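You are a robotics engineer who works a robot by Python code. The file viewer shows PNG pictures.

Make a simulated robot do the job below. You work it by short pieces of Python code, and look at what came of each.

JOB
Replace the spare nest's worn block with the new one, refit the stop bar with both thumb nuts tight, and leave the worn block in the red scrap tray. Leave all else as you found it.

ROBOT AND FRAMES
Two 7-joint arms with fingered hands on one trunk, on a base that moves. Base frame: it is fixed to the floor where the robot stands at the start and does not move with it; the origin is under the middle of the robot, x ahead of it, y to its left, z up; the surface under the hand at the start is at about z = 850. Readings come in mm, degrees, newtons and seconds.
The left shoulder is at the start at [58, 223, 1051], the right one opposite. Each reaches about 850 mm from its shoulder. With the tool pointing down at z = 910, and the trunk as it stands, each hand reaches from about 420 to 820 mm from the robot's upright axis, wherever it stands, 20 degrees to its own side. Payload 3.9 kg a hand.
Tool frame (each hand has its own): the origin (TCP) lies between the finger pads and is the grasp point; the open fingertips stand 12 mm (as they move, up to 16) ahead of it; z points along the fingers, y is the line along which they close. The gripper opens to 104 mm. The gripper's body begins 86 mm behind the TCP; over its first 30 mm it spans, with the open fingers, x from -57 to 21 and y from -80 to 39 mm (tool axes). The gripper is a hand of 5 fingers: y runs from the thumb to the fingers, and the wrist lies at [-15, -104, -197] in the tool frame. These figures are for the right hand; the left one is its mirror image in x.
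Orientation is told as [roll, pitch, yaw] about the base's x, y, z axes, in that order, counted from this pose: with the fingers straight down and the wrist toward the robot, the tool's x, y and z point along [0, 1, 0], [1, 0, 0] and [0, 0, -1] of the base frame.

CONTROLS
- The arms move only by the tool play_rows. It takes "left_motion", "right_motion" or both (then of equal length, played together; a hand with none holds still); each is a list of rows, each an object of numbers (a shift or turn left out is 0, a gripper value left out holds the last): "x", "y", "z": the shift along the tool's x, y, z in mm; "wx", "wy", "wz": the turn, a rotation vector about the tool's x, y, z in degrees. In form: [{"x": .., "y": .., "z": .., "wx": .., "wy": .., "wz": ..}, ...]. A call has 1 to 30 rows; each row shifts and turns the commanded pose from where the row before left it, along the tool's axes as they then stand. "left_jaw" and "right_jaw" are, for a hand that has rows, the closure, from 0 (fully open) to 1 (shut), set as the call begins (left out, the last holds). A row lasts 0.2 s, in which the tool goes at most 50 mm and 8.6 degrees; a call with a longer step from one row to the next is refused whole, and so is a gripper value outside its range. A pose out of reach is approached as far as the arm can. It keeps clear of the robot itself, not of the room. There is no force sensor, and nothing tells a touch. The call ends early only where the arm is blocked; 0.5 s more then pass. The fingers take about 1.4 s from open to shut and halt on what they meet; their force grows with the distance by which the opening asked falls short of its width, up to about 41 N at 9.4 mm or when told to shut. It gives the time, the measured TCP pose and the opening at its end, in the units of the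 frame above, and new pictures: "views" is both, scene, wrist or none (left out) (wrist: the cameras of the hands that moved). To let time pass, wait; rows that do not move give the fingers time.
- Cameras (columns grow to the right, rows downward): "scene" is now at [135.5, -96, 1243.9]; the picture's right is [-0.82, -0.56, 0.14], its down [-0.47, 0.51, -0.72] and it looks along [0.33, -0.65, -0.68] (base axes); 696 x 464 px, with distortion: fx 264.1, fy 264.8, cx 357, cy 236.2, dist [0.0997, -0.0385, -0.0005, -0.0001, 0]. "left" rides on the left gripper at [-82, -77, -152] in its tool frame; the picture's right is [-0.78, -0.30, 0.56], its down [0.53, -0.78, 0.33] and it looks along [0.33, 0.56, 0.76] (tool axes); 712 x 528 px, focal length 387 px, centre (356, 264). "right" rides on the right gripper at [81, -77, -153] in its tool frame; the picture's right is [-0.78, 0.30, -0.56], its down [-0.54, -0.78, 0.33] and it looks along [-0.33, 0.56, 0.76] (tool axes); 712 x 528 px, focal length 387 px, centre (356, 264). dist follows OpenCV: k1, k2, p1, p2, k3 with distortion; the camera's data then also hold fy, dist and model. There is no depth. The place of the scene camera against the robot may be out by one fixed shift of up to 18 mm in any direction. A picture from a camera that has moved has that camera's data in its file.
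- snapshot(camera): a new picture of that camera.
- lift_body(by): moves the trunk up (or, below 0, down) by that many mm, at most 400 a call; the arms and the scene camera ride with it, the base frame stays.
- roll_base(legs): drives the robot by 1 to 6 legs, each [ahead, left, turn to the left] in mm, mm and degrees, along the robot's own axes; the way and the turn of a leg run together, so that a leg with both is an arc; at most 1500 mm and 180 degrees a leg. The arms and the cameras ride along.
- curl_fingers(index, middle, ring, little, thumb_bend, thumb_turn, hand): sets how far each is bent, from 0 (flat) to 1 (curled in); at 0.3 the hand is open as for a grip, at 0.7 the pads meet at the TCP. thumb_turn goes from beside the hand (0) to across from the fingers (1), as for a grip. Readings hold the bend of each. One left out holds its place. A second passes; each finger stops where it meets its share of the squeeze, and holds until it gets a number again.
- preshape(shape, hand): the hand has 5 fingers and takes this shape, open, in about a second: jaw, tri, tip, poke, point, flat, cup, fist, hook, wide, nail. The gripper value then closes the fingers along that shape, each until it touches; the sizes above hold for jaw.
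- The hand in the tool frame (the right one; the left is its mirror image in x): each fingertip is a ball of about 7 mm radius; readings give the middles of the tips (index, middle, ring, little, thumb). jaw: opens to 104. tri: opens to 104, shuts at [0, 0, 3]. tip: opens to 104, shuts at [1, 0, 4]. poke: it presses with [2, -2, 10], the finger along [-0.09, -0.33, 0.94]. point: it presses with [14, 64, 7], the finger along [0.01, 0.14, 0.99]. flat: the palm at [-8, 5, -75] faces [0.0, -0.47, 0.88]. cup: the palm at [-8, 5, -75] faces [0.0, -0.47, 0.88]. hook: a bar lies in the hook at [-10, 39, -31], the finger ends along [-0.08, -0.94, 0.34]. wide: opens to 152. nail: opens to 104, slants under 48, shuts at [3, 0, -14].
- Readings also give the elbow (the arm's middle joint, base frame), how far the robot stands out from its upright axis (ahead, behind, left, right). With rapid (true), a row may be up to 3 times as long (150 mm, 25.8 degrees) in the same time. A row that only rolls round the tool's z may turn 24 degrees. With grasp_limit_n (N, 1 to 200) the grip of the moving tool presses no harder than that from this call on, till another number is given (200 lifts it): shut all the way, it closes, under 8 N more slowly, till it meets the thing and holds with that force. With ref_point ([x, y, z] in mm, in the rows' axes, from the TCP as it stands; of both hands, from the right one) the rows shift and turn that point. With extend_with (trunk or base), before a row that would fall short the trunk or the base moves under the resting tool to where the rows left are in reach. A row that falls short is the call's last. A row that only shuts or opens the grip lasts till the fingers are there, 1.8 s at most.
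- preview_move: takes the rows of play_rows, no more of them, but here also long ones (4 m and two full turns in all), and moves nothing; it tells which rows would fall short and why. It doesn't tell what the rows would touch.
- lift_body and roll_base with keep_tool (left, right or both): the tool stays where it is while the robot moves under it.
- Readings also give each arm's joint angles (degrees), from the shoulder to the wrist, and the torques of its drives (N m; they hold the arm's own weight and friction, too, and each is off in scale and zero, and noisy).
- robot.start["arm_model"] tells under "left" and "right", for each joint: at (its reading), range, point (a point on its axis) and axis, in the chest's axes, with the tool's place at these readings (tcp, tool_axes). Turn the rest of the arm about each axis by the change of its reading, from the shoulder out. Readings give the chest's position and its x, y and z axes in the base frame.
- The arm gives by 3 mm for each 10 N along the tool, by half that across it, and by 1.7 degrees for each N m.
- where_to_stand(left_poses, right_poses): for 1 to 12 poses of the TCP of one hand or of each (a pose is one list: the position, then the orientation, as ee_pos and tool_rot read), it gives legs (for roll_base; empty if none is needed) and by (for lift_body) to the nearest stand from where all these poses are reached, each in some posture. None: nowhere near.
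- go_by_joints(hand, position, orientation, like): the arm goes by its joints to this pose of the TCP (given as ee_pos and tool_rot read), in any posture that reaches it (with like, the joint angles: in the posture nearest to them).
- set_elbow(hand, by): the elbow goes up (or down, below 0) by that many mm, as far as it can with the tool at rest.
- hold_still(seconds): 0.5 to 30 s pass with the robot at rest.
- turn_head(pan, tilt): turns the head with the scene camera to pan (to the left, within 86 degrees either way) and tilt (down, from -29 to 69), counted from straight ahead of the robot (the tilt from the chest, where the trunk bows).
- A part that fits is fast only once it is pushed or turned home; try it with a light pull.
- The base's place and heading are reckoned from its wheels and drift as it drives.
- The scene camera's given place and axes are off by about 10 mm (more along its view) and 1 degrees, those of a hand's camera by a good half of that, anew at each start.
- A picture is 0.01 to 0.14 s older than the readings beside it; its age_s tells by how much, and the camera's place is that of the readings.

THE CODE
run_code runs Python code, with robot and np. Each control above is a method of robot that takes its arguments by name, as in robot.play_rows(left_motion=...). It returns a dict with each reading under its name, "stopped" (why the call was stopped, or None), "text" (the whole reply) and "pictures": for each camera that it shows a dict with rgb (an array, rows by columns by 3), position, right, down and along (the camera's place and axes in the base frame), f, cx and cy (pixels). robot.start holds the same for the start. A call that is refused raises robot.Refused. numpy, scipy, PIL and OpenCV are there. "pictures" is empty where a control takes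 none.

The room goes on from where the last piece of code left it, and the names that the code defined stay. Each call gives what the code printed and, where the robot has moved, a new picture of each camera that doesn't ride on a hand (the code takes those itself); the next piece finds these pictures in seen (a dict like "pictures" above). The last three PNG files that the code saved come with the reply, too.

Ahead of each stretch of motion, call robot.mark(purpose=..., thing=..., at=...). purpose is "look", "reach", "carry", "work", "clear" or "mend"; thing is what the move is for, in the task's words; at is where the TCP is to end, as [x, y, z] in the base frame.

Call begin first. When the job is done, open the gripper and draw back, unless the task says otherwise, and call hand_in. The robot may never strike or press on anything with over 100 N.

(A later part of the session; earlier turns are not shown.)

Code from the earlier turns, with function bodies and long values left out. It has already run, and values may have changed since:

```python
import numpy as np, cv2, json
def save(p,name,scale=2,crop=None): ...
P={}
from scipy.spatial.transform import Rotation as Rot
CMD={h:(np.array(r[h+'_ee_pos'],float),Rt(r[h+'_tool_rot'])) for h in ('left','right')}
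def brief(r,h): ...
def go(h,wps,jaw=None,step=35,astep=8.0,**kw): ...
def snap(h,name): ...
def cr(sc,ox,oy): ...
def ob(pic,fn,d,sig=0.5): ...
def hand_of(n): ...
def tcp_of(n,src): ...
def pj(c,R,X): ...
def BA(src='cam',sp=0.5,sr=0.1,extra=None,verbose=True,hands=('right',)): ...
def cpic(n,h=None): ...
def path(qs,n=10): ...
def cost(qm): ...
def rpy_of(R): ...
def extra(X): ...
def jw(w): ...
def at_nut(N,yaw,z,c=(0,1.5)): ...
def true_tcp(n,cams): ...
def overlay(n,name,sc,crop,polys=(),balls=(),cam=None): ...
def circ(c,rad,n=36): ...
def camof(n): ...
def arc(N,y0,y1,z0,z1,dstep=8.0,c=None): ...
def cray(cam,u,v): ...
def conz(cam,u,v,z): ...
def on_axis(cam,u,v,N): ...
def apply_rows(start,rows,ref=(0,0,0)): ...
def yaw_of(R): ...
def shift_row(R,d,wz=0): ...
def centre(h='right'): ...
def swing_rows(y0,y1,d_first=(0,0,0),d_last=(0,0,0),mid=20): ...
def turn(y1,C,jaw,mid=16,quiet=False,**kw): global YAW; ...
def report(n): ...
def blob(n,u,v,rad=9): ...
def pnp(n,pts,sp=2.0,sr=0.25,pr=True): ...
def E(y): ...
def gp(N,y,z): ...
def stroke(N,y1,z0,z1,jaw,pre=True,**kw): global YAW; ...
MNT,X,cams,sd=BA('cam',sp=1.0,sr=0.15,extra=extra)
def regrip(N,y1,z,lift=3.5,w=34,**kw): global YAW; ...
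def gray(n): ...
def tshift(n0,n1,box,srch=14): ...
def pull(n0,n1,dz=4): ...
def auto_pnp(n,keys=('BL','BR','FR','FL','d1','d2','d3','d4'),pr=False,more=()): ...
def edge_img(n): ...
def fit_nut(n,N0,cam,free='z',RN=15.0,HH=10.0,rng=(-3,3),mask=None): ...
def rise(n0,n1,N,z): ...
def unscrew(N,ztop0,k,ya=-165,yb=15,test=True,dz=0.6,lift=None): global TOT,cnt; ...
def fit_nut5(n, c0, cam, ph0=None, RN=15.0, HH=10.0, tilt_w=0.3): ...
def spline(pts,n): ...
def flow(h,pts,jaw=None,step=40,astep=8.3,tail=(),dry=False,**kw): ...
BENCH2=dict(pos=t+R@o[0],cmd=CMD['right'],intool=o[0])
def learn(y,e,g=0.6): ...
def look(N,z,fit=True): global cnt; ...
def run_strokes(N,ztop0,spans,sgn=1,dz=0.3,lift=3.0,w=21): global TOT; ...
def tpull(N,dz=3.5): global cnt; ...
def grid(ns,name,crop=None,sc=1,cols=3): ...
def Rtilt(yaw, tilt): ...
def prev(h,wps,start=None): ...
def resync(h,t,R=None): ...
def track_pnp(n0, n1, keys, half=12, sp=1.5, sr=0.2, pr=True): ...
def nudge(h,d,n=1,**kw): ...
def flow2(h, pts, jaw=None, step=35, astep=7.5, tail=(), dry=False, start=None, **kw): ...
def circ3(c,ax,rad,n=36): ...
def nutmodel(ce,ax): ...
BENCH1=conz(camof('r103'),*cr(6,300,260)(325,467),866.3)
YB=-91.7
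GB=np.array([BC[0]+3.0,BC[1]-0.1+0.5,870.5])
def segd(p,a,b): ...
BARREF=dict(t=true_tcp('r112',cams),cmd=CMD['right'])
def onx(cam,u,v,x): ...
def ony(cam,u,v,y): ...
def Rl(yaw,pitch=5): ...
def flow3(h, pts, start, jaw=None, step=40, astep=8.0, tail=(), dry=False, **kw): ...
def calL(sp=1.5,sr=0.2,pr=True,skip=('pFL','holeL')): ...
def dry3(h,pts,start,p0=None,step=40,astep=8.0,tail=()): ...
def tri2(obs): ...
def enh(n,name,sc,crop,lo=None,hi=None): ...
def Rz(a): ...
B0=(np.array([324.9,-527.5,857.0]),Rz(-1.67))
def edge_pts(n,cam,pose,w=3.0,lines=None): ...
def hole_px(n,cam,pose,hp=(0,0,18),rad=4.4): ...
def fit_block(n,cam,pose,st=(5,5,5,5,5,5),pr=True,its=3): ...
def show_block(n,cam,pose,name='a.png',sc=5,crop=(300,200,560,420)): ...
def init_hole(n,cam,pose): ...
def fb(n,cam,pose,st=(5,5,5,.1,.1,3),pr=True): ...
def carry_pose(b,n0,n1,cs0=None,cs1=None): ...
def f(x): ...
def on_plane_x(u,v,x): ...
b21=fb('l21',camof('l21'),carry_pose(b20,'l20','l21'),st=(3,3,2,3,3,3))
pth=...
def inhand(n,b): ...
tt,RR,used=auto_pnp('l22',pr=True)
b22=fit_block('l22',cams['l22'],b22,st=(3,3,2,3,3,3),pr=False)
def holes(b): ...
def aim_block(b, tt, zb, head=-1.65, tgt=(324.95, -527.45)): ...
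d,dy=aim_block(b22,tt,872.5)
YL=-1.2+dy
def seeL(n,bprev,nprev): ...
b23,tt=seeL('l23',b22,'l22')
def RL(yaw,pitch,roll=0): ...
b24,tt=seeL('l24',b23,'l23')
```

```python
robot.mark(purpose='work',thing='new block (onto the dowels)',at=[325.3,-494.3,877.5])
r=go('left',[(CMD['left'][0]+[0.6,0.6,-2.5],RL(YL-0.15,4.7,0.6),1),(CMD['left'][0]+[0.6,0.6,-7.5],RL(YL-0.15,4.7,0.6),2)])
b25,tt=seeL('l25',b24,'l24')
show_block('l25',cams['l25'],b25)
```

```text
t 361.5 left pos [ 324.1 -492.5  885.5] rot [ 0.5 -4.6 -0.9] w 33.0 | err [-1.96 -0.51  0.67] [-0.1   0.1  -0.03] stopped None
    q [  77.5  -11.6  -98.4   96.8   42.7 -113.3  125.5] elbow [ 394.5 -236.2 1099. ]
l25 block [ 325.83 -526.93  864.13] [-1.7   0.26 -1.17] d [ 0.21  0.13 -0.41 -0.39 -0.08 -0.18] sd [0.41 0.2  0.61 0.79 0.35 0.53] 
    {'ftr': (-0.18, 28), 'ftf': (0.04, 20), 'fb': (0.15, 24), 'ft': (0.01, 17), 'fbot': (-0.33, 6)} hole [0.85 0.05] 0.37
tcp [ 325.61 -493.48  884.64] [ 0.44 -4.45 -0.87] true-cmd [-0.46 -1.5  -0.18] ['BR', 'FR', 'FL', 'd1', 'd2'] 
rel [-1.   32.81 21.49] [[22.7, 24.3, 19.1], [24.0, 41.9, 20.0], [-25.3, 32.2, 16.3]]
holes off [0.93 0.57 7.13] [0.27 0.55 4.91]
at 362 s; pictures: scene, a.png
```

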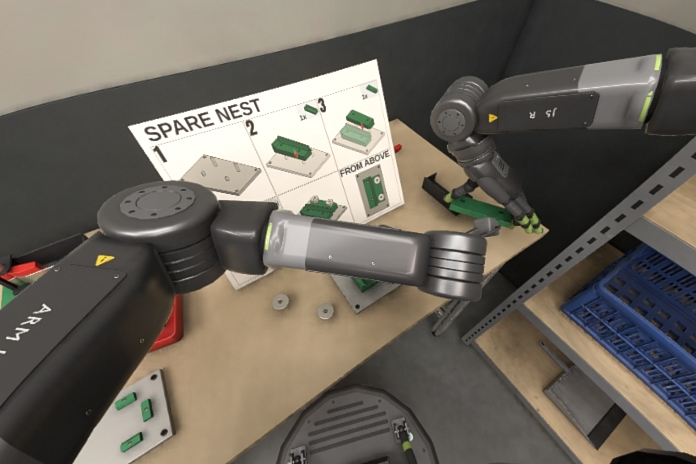

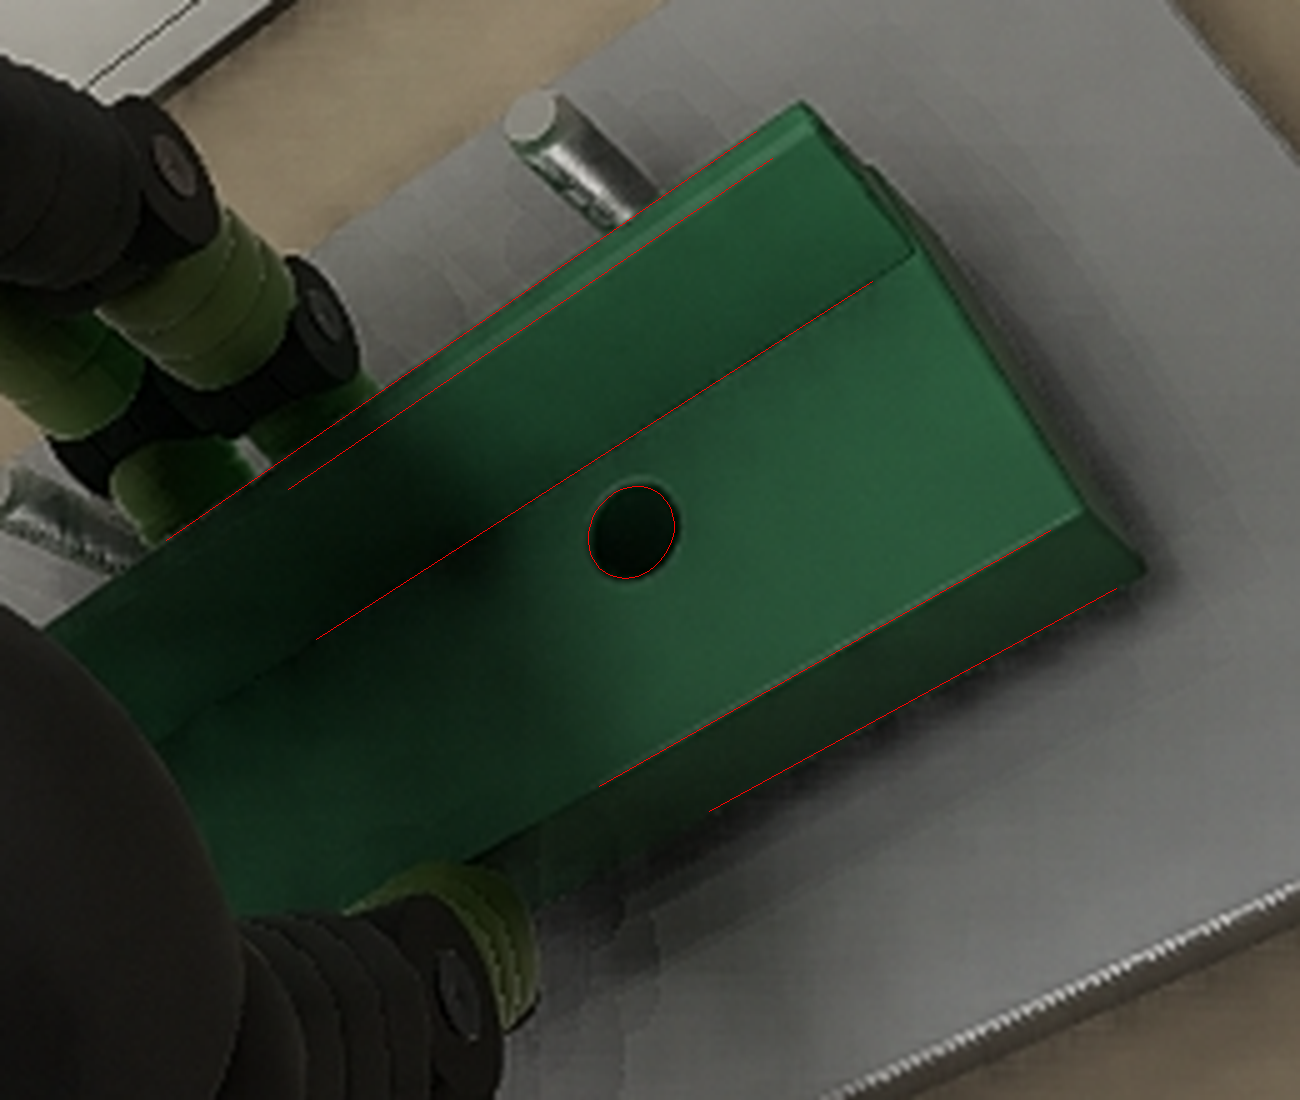

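```python
r=nudge('left',[-0.4,-0.4,-9.5],3)
b26,tt=seeL('l26',b25,'l25')
show_block('l26',cams['l26'],B0)
```

```text
t 362.3 left pos [ 324.7 -493.5  878.6] rot [ 0.5 -4.7 -0.5] w 33.7 | err [-0.96 -1.11  3.27] [-0.1   0.    0.37] stopped None
    q [  75.8  -11.7  -98.5   96.    40.8 -113.3  124.8] elbow [ 391.2 -238.4 1089.4]
l26 block [ 325.7  -527.52  856.99] [ 0.03 -0.03 -1.67] d [-0.12 -0.08  0.32  0.4   0.01  0.15] sd [0.34 0.11 0.56 0.7  0.23 0.42] 
    {'ftr': (-0.21, 28), 'ftf': (0.04, 21), 'fb': (0.17, 23), 'ft': (-0.0, 17), 'fbot': (-0.03, 16)} hole [0.02 0.65] 0.58
tcp [ 325.74 -494.25  877.92] [ 0.52 -4.65 -0.76] true-cmd [ 0.08 -1.86  2.6 ] ['BR', 'FR', 'FL', 'd1', 'd2'] 
rel [-0.91 33.27 20.91] [[22.9, 25.0, 18.7], [24.0, 42.6, 19.1], [-25.2, 32.2, 15.7]]
holes off [ 0.8  -0.02 -0.01] [ 0.8  -0.02  0.03]
at 362 s; pictures: scene, a.png
```

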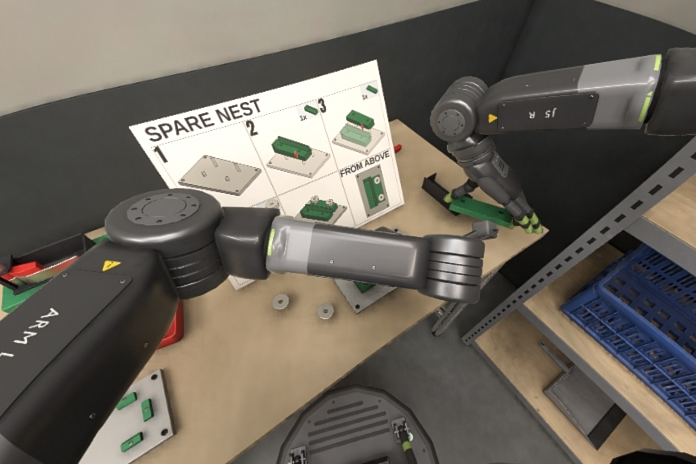

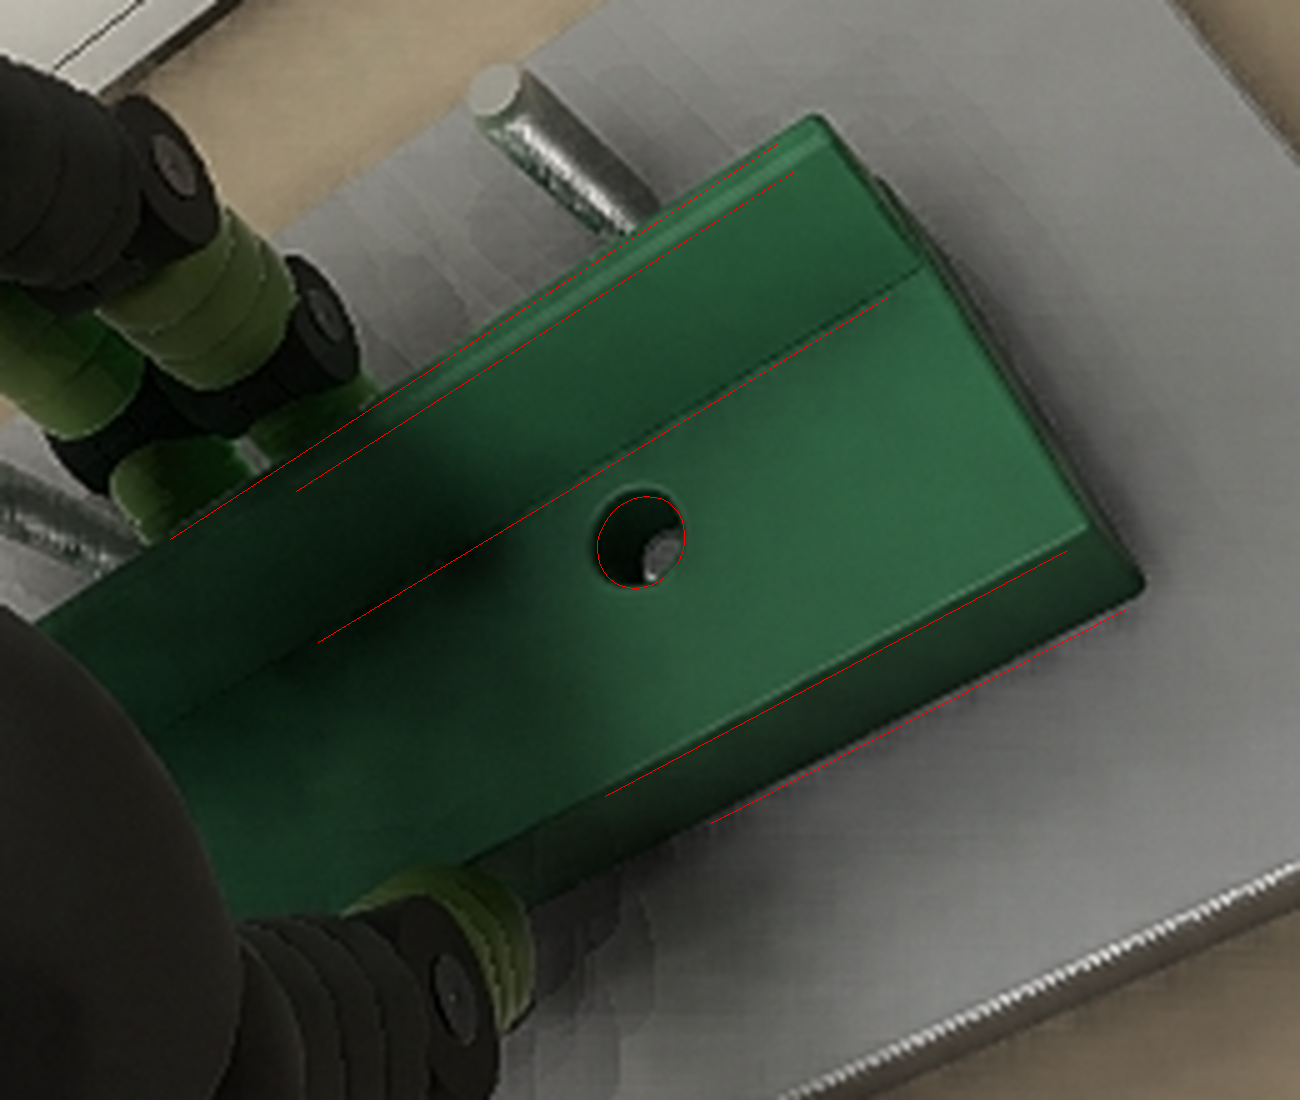

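```python
r=nudge('left',[-0.5,0,-3.5],1)
b27,tt=seeL('l27',b26,'l26')
r=nudge('left',[-0.3,0,7.8],2)
b28,tt=seeL('l28',b27,'l27')
show_block('l28',cams['l28'],B0)
```

```text
t 363.0 left pos [ 324.4 -493.1  878.2] rot [ 0.3 -4.8 -0.7] w 34.8 | err [-0.76 -0.71  6.37] [-0.3  -0.1   0.15] stopped None
    q [  75.6  -11.7  -98.6   95.9   40.5 -113.2  124.8] elbow [ 389.9 -235.2 1091.8]
l27 block [ 325.66 -526.69  857.03] [ 0.28  0.01 -1.51] d [-0.06 -0.01  0.1   0.12 -0.    0.07] sd [0.35 0.17 0.57 0.72 0.23 0.44] 
    {'ftr': (-0.11, 28), 'ftf': (0.04, 21), 'fb': (0.07, 25), 'ft': (-0.03, 17), 'fbot': (-0.0, 16)} hole [1.27 0.03] 0.6
tcp [ 325.32 -494.42  876.84] [ 0.4  -4.77 -0.82] true-cmd [ 0.16 -2.03  5.02] ['BR', 'FR', 'FL', 'd1', 'd2'] 
rel [-1.19 32.35 19.65] [[23.4, 24.3, 17.2], [24.1, 40.9, 18.6], [-25.1, 32.2, 16.1]]
holes off [0.76 0.81 0.03] [0.55 0.81 0.4 ]
t 363.9 left pos [ 325.5 -492.4  879.8] rot [ 0.6 -4.7 -0.9] w 32.9 | err [ 0.64 -0.01  0.17] [-0.   -0.   -0.02] stopped None
    q [  75.8  -11.8  -98.3   96.2   40.8 -113.6  124.7] elbow [ 390.4 -236.4 1092.5]
l28 block [ 325.5  -526.88  858.15] [-0.14  0.19 -0.95] d [ 0.03 -0.02 -0.04 -0.05 -0.   -0.04] sd [0.35 0.17 0.56 0.7  0.23 0.43] 
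    {'ftr': (-0.25, 28), 'ftf': (0.05, 21), 'fb': (0.18, 24), 'ft': (0.0, 17), 'fbot': (-0.03, 16)} hole [0.89 0.04] 0.48
tcp [ 324.92 -494.34  878.72] [ 0.59 -4.62 -0.92] true-cmd [ 0.06 -1.95 -0.9 ] ['BR', 'FR', 'FL', 'd1', 'd2'] 
rel [-1.18 32.47 20.65] [[23.9, 24.3, 18.8], [23.8, 41.4, 20.0], [-26.5, 32.0, 15.8]]
holes off [0.6  0.62 1.15] [-0.34  0.65  0.96]
at 364 s; pictures: scene, a.png
```

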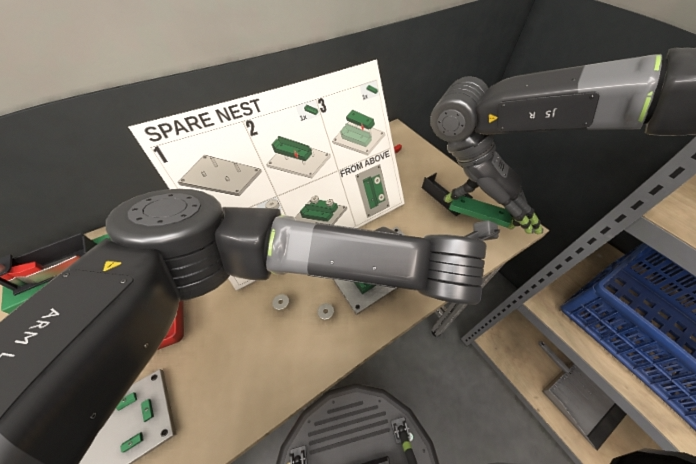

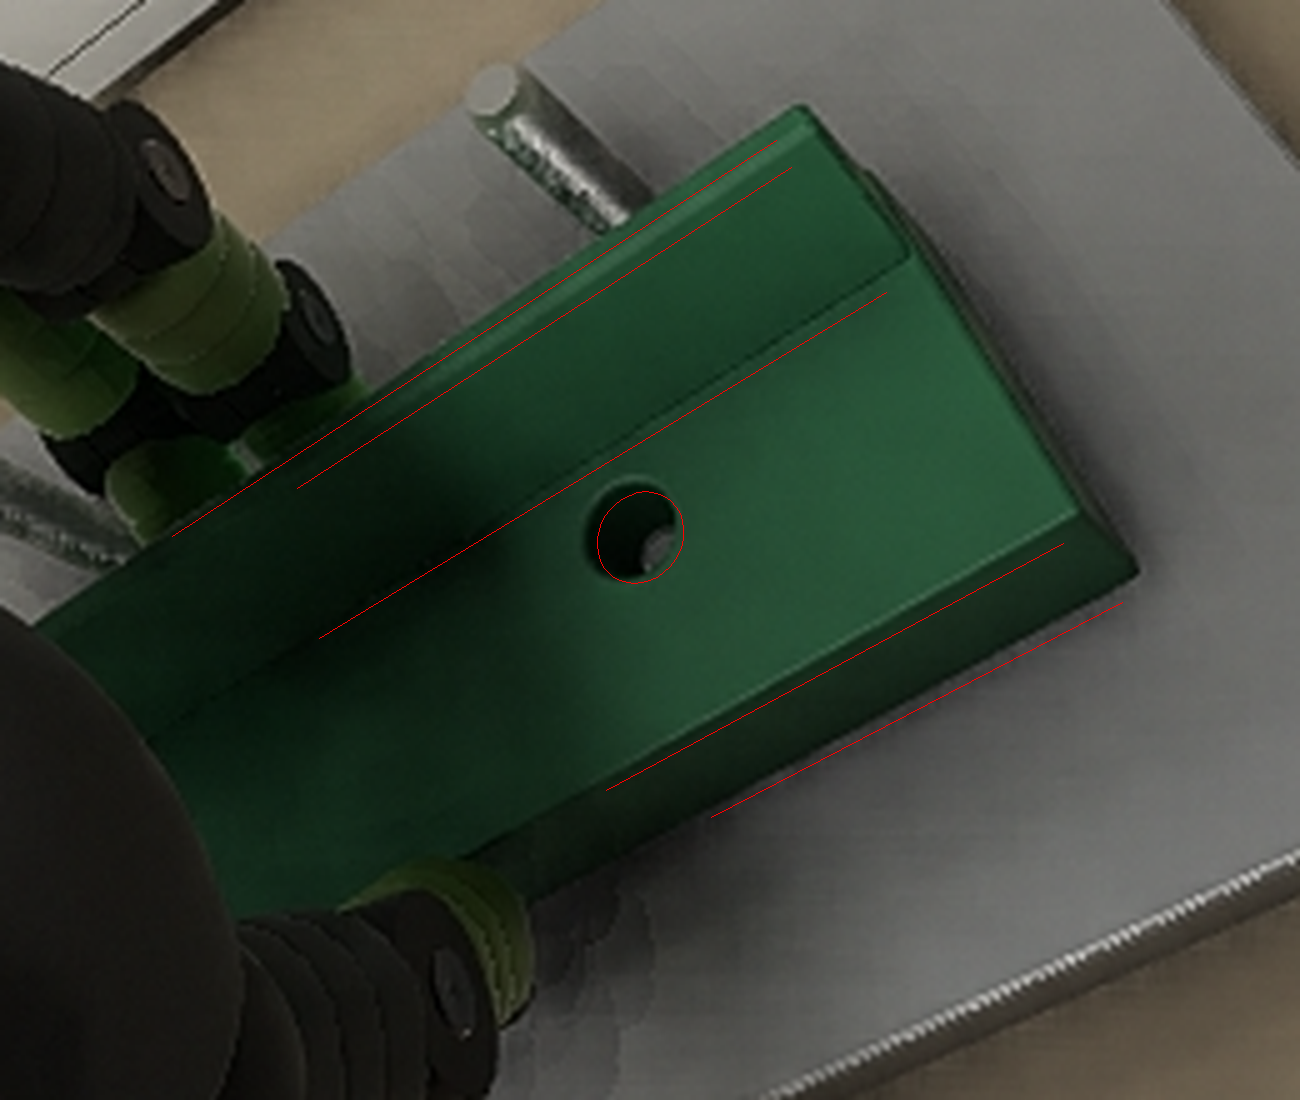

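```python
r=go('left',[(CMD['left'][0]+[-0.4,-0.5,-0.3],RL(YL-0.75,4.7,0.5),1),(CMD['left'][0]+[-0.4,-0.5,-3.4],RL(YL-0.75,4.7,0.5),1)])
b29,tt=seeL('l29',b28,'l28')
robot.mark(purpose='clear',thing='new block',at=[352,-405,950])
r=nudge('left',[0,0,0.8],1,jaw=jw(54))
snap('left','l30');tt,RR,used=auto_pnp('l30',pr=True)
b30=fb('l30',cams['l30'],B0,st=(3,3,2,1,1,3));print('holes off',holes(b30)[0]-holes(B0)[0],holes(b30)[1]-holes(B0)[1])
show_block('l30',cams['l30'],B0)
```

```text
t 364.6 left pos [ 324.7 -494.7  878.8] rot [ 0.5 -4.7 -1.3] w 33.7 | err [ 0.24 -1.81  2.57] [-0.   -0.    0.17] stopped None
    q [  75.7  -11.8  -98.5   96.1   40.5 -113.2  124.3] elbow [ 390.9 -238.2 1089.5]
l29 block [ 324.91 -526.93  856.92] [-0.13 -0.08 -1.72] d [-0.02  0.06  0.06  0.08  0.01  0.03] sd [0.35 0.17 0.57 0.72 0.23 0.44] 
    {'ftr': (-0.13, 28), 'ftf': (0.06, 21), 'fb': (0.12, 23), 'ft': (-0.01, 17), 'fbot': (-0.05, 16)} hole [1.45 0.03] 0.59
tcp [ 324.49 -494.87  877.7 ] [ 0.62 -4.67 -1.43] true-cmd [ 0.03 -1.98  1.48] ['BR', 'FR', 'FL', 'd1', 'd2'] 
rel [-1.35 31.98 20.87] [[23.7, 24.0, 19.0], [23.6, 41.0, 20.1], [-26.2, 32.2, 15.5]]
holes off [ 0.01  0.57 -0.08] [ 0.08  0.57 -0.26]
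t 366.1 left pos [ 322.3 -493.7  878.6] rot [ 0.5 -4.7 -1.4] w 55.7 | err [-2.16 -0.81  1.57] [-0.   -0.    0.07] stopped None
    q [  75.6  -11.9  -98.5   96.1   40.5 -113.2  124.4] elbow [ 393.2 -237.6 1088.1]
l30 pnp [ 323.18 -495.14  876.47] [ 0.59 -4.53 -1.47] delta [-0.57 -2.52 -1.25 -0.02 -0.   -0.18] res [-0.03 -0.08 -0.01  0.16  0.07 -0.17 -0.01  0.26  0.26 -0.26]
['BR', 'FR', 'FL', 'd1', 'd2']
l30 block [ 324.87 -527.64  857.03] [ 0.29 -0.07 -1.53] d [-0.57 -0.69  0.19  0.29 -0.07  0.14] sd [0.31 0.11 0.5  0.62 0.23 0.38] 
    {'ftr': (-0.15, 27), 'ftf': (0.03, 20), 'fb': (0.14, 23), 'ft': (-0.03, 17), 'fbot': (-0.03, 16)} hole [0.02 0.84] 0.59
holes off [-0.03 -0.14  0.03] [-0.2  -0.14  0.4 ]
at 366 s; pictures: scene, a.png
```

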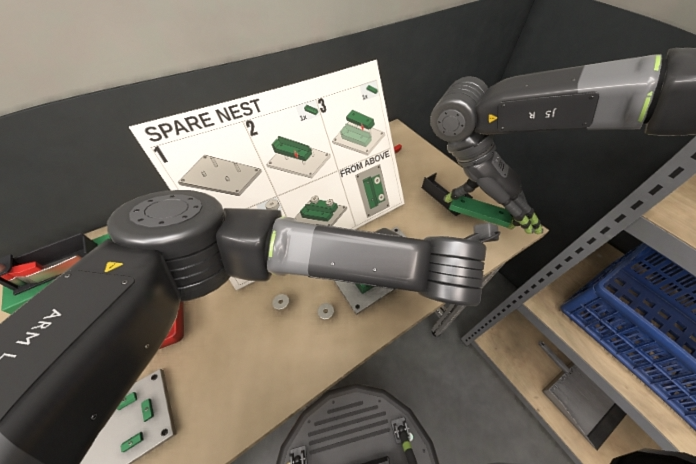

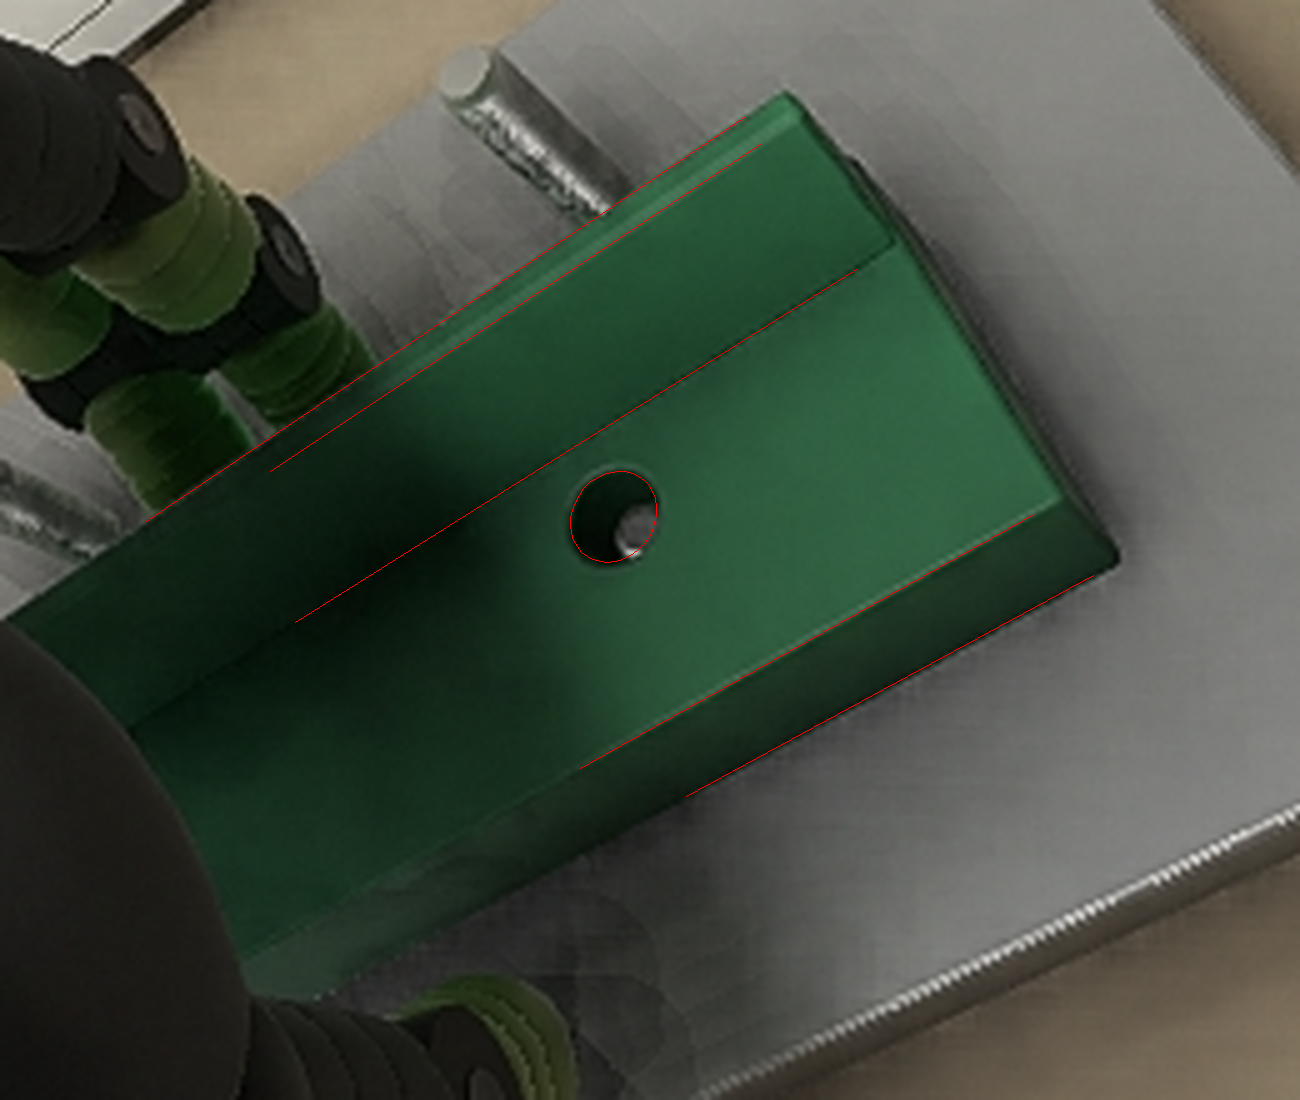

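```python
robot.mark(purpose='clear',thing='new block',at=[510,45,960])
c0=CMD['left'][0]
r=flow3('left',[[c0[0]+1,c0[1],905,-1.5,4.5],[330,-478,928,-1.7,4],[352,-405,936,-2,1],[395,-300,938,-5,-5],[432,-200,940,-8,-12],[478,-90,946,-16,-11],[510,45,960,-30,-2]],(-1.5,4.7),step=45)
snap('right','r115');report('r115')
for bx in ((268,440,296,468),(352,226,384,256)): print(tshift('r113','r115',bx),tshift('r114','r115',bx),tshift('r112','r115',bx))
print(GB,YB,BARREF,BENCH1,BENCH2)
grid(['r112','r113','r114','r115'],'a.png',cols=2)
save(seen['scene'],'b.png',6,(300,200,470,330))
```

```text
t 370.6 left pos [510.3  44.4 959. ] rot [ -0.1   2.  -29.8] w 55.7 | err [ 0.3 -0.6 -1. ] [-0.09  0.05  0.2 ] stopped None
    q [ 98.3 108.5 -98.2 125.1  80.7 -54.7  11.3] elbow [ 181.3  281.4 1164.7]
  cam-cmd [-0.17 -0.34  0.85] rpy [  -0.25   -0.07 -149.87] tips [[7.1, 64.5, 1.5], [-12.1, 60.6, 3.7], [1.7, -69.7, -3.3]]
(array([-0.33,  0.57]), 0.79) (array([-0.3 ,  0.74]), 0.94) (array([4.89, 1.78]), 0.4)
(array([-0.89,  1.22]), 0.66) (array([-0.5 ,  1.02]), 0.89) (array([-1.21,  0.9 ]), 0.47)
[ 370.14 -498.51  870.5 ] -91.7 {'t': (array([ 370.41, -499.28,  877.6 ]), array([[ 1.  , -0.03,  0.  ],
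       [-0.03, -1.  ,  0.  ],
       [ 0.  , -0.  , -1.  ]])), 'cmd': (array([ 370.14, -498.51,  915.5 ]), array([[ 1.  , -0.03,  0.  ],
       [-0.03, -1.  ,  0.  ],
       [ 0.  ,  0.  , -1.  ]]))} [ 379.25 -297.18  866.3 ] {'pos': array([ 316.84, -358.63,  863.36]), 'cmd': (array([ 312. , -358. ,  862.3]), array([[ 0.42,  0.91,  0.  ],
       [ 0.91, -0.42,  0.  ],
       [ 0.  ,  0.  , -1.  ]])), 'intool': array([ 0.69,  6.05, -2.45])}
at 371 s; pictures: scene, a.png, b.png
```

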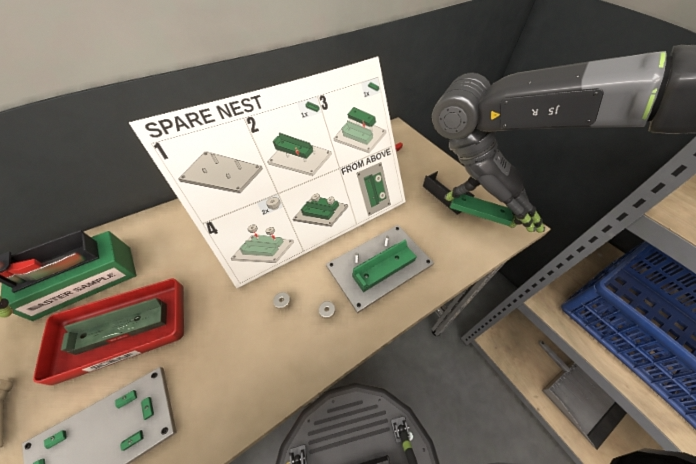

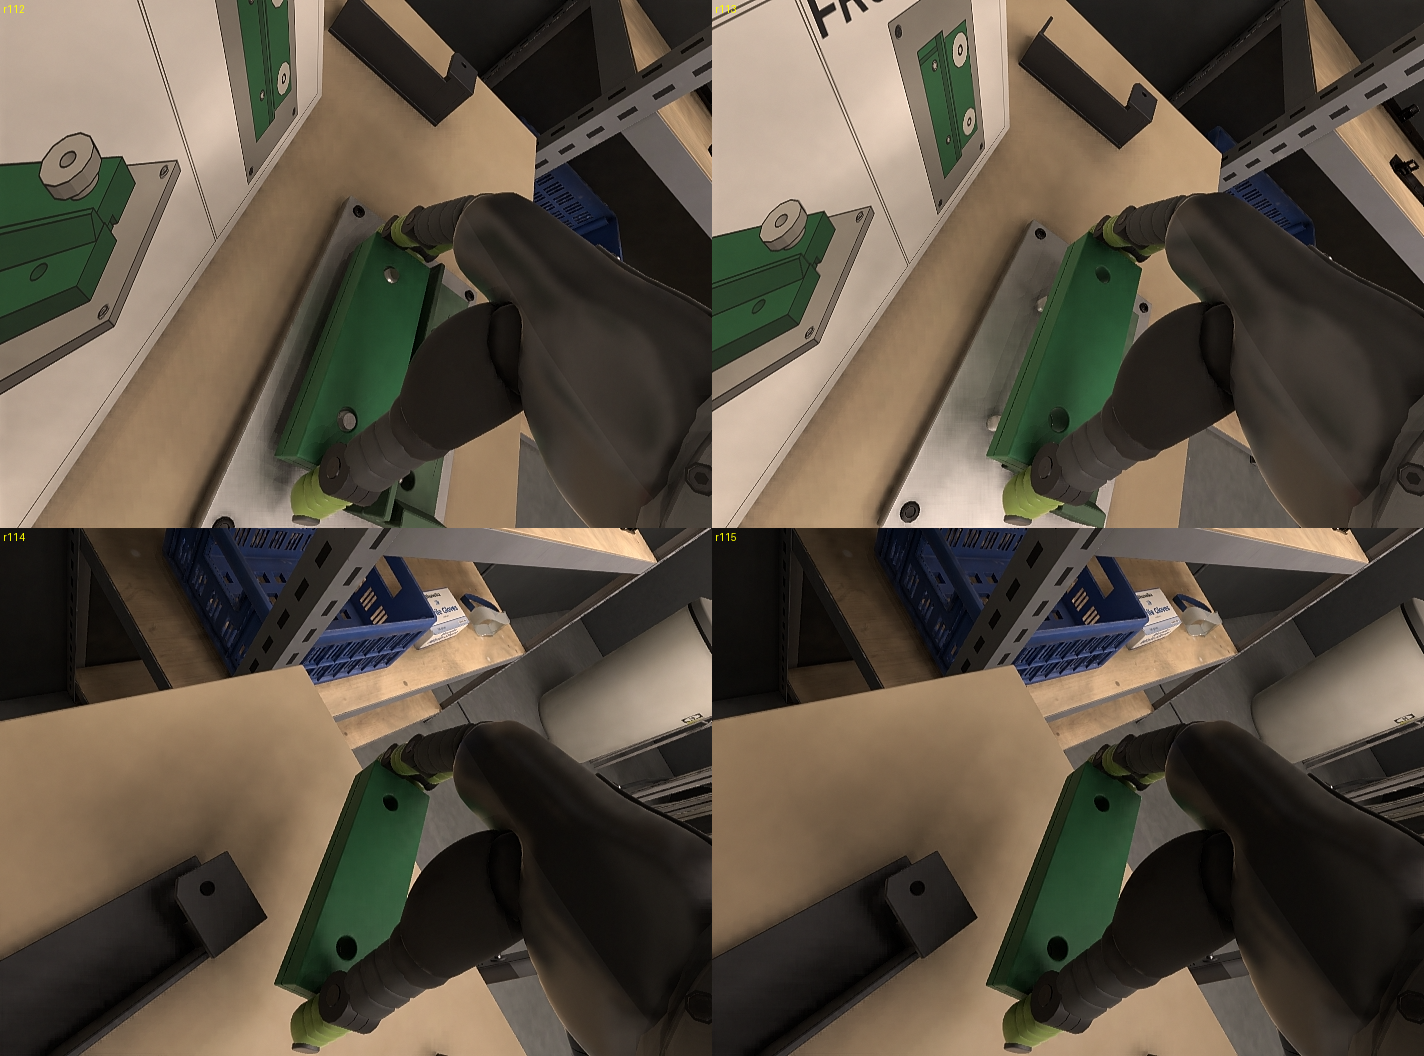

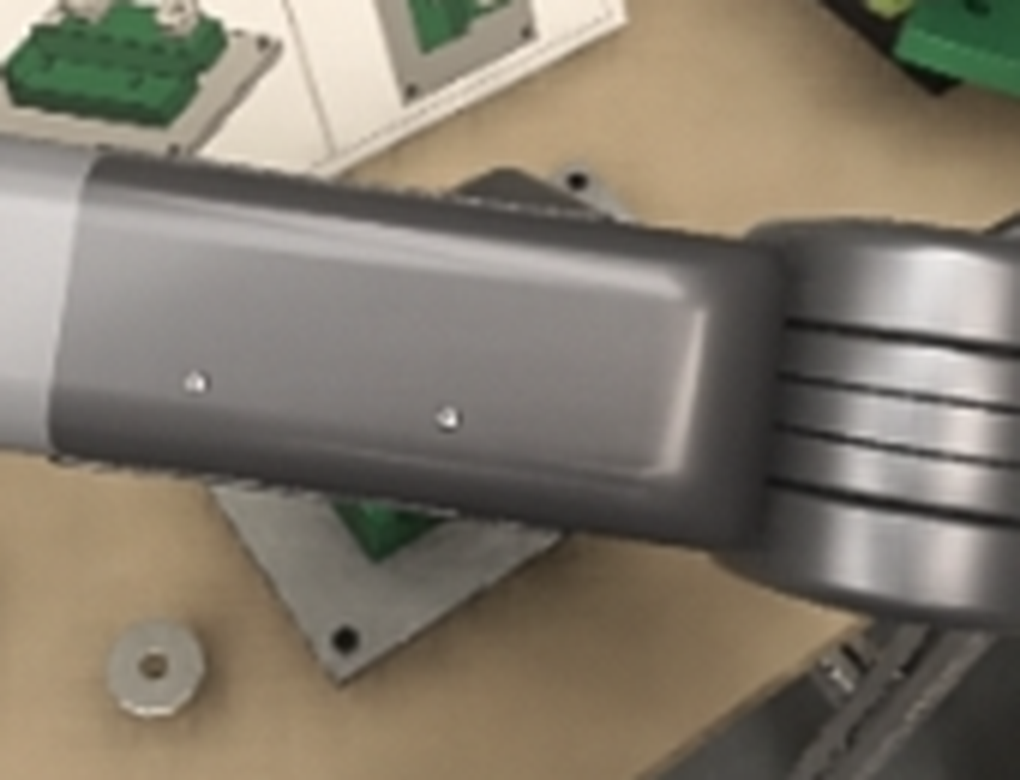

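```python
robot.mark(purpose='carry',thing='stop bar onto the studs',at=[370.1,-499.3,870.5])
r=flow('right',[[345,-610,918,-120],[370.1,-498.5,913,-91.7]],step=36)
snap('right','r116');report('r116')
tt,RR,used=auto_pnp('r116',pr=True)
for bx in ((268,440,296,468),(352,226,384,256)): print(tshift('r113','r116',bx))
save(P['r116'],'a.png',3,(150,180,500,528))
```

```text
t 373.0 right pos [ 367.2 -499.7  914. ] rot [  0.2   0.  -91.8] w 117.8 | err [-2.9 -1.2  1. ] [-0.01 -0.2  -0.1 ] stopped None
    q [ 103.4   16.7 -115.3  110.8  -99.   100.7  -17.9] elbow [ 233.7 -644.4 1233.4]
  cam-cmd [-0.34  0.48  0.36] rpy [  0.28   0.2  -91.87] tips [[7.1, 64.5, 1.5], [-12.1, 60.6, 3.7], [1.7, -69.7, -3.3]]
r116 pnp [ 368.91 -498.1   913.24] [  0.24   0.18 -91.85] delta [-0.85 -0.08 -0.12 -0.02  0.04  0.02] res [ 0.01 -0.09  0.11 -0.12  0.11  0.03 -0.16  0.35 -0.04 -0.08  0.04 -0.02]
['BL', 'BR', 'FR', 'd1', 'd2', 'd3']
(array([-0.94,  1.19]), 0.84)
(array([-1.9 ,  2.15]), 0.85)
at 373 s; pictures: scene, a.png
```

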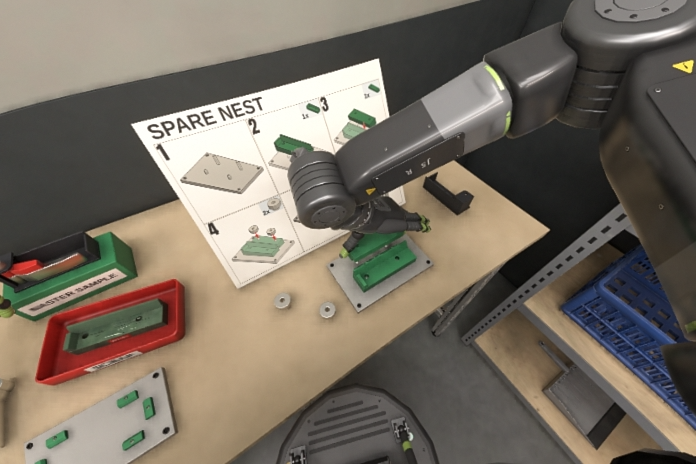

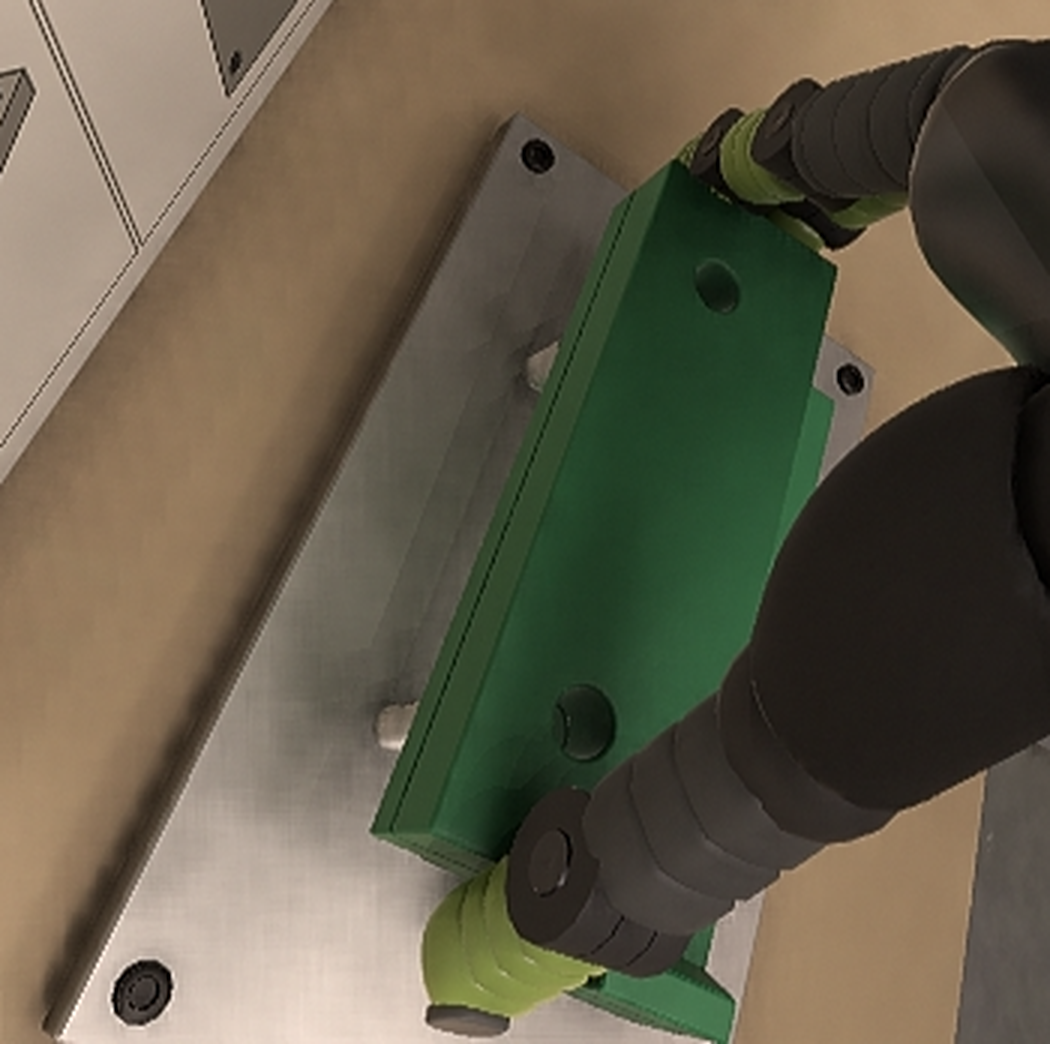

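```python
for n in ('r109','r110','r111','r112','r113'):
    t_,R_,u_=auto_pnp(n);print(n,t_,rpy_of(R_),u_)
R0B=(np.array([370.7,-499.2,879.5]),Rz(-1.69))
RL_={'rt':([15.7,-52,0],[15.7,54,0],'s'),'rb':([15.7,-52,-22.5],[15.7,54,-22.5],'s'),'ftp':([-22.8,-54,0],[-22.8,-15,0],'s'),'rl':([15.7,-52,-14],[15.7,54,-14],'l')}
def show_bar(n,cam,pose,name='a.png',sc=4,crop=(240,200,480,500)):
    pl=[pose[0]+np.array([a,b])@pose[1].T for a,b,_ in RL_.values()]+[pose[0]+np.array(circ([0,s*38.05,0],4.8))@pose[1].T for s in(1,-1)]
    pl+=[pose[0]+np.array([[15.7,57.4,-22.5],[15.7,57.4,0],[-22.8,57.4,0],[-22.8,-57.4,0],[15.7,-57.4,0],[15.7,-57.4,-22.5]])@pose[1].T]
    overlay(n,name,sc,crop,polys=pl,cam=cam)
show_bar('r111',cams['r111'],R0B,'a.png')
enh('r112','b.png',4,(240,200,480,500),0,150)
enh('r116','c.png',4,(240,200,480,500),0,150)
```

```text
r109 [ 370.42 -498.5   900.11] [  0.07   0.   -91.98] ['BR', 'FR', 'd1', 'd2']
r110 [ 370.28 -497.96  870.17] [ -0.03  -0.   -92.1 ] ['BR', 'd2']
r111 [ 370.09 -499.32  870.5 ] [  0.14  -0.45 -91.88] ['BR', 'd2']
r112 [ 370.41 -499.28  877.6 ] [  0.06   0.05 -91.95] ['BR', 'FR', 'd1', 'd2']
r113 [ 369.84 -498.24  914.82] [ -0.04   0.04 -91.96] ['BL', 'BR', 'FR', 'd1', 'd2']
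at 373 s; pictures: a.png, b.png, c.png
```

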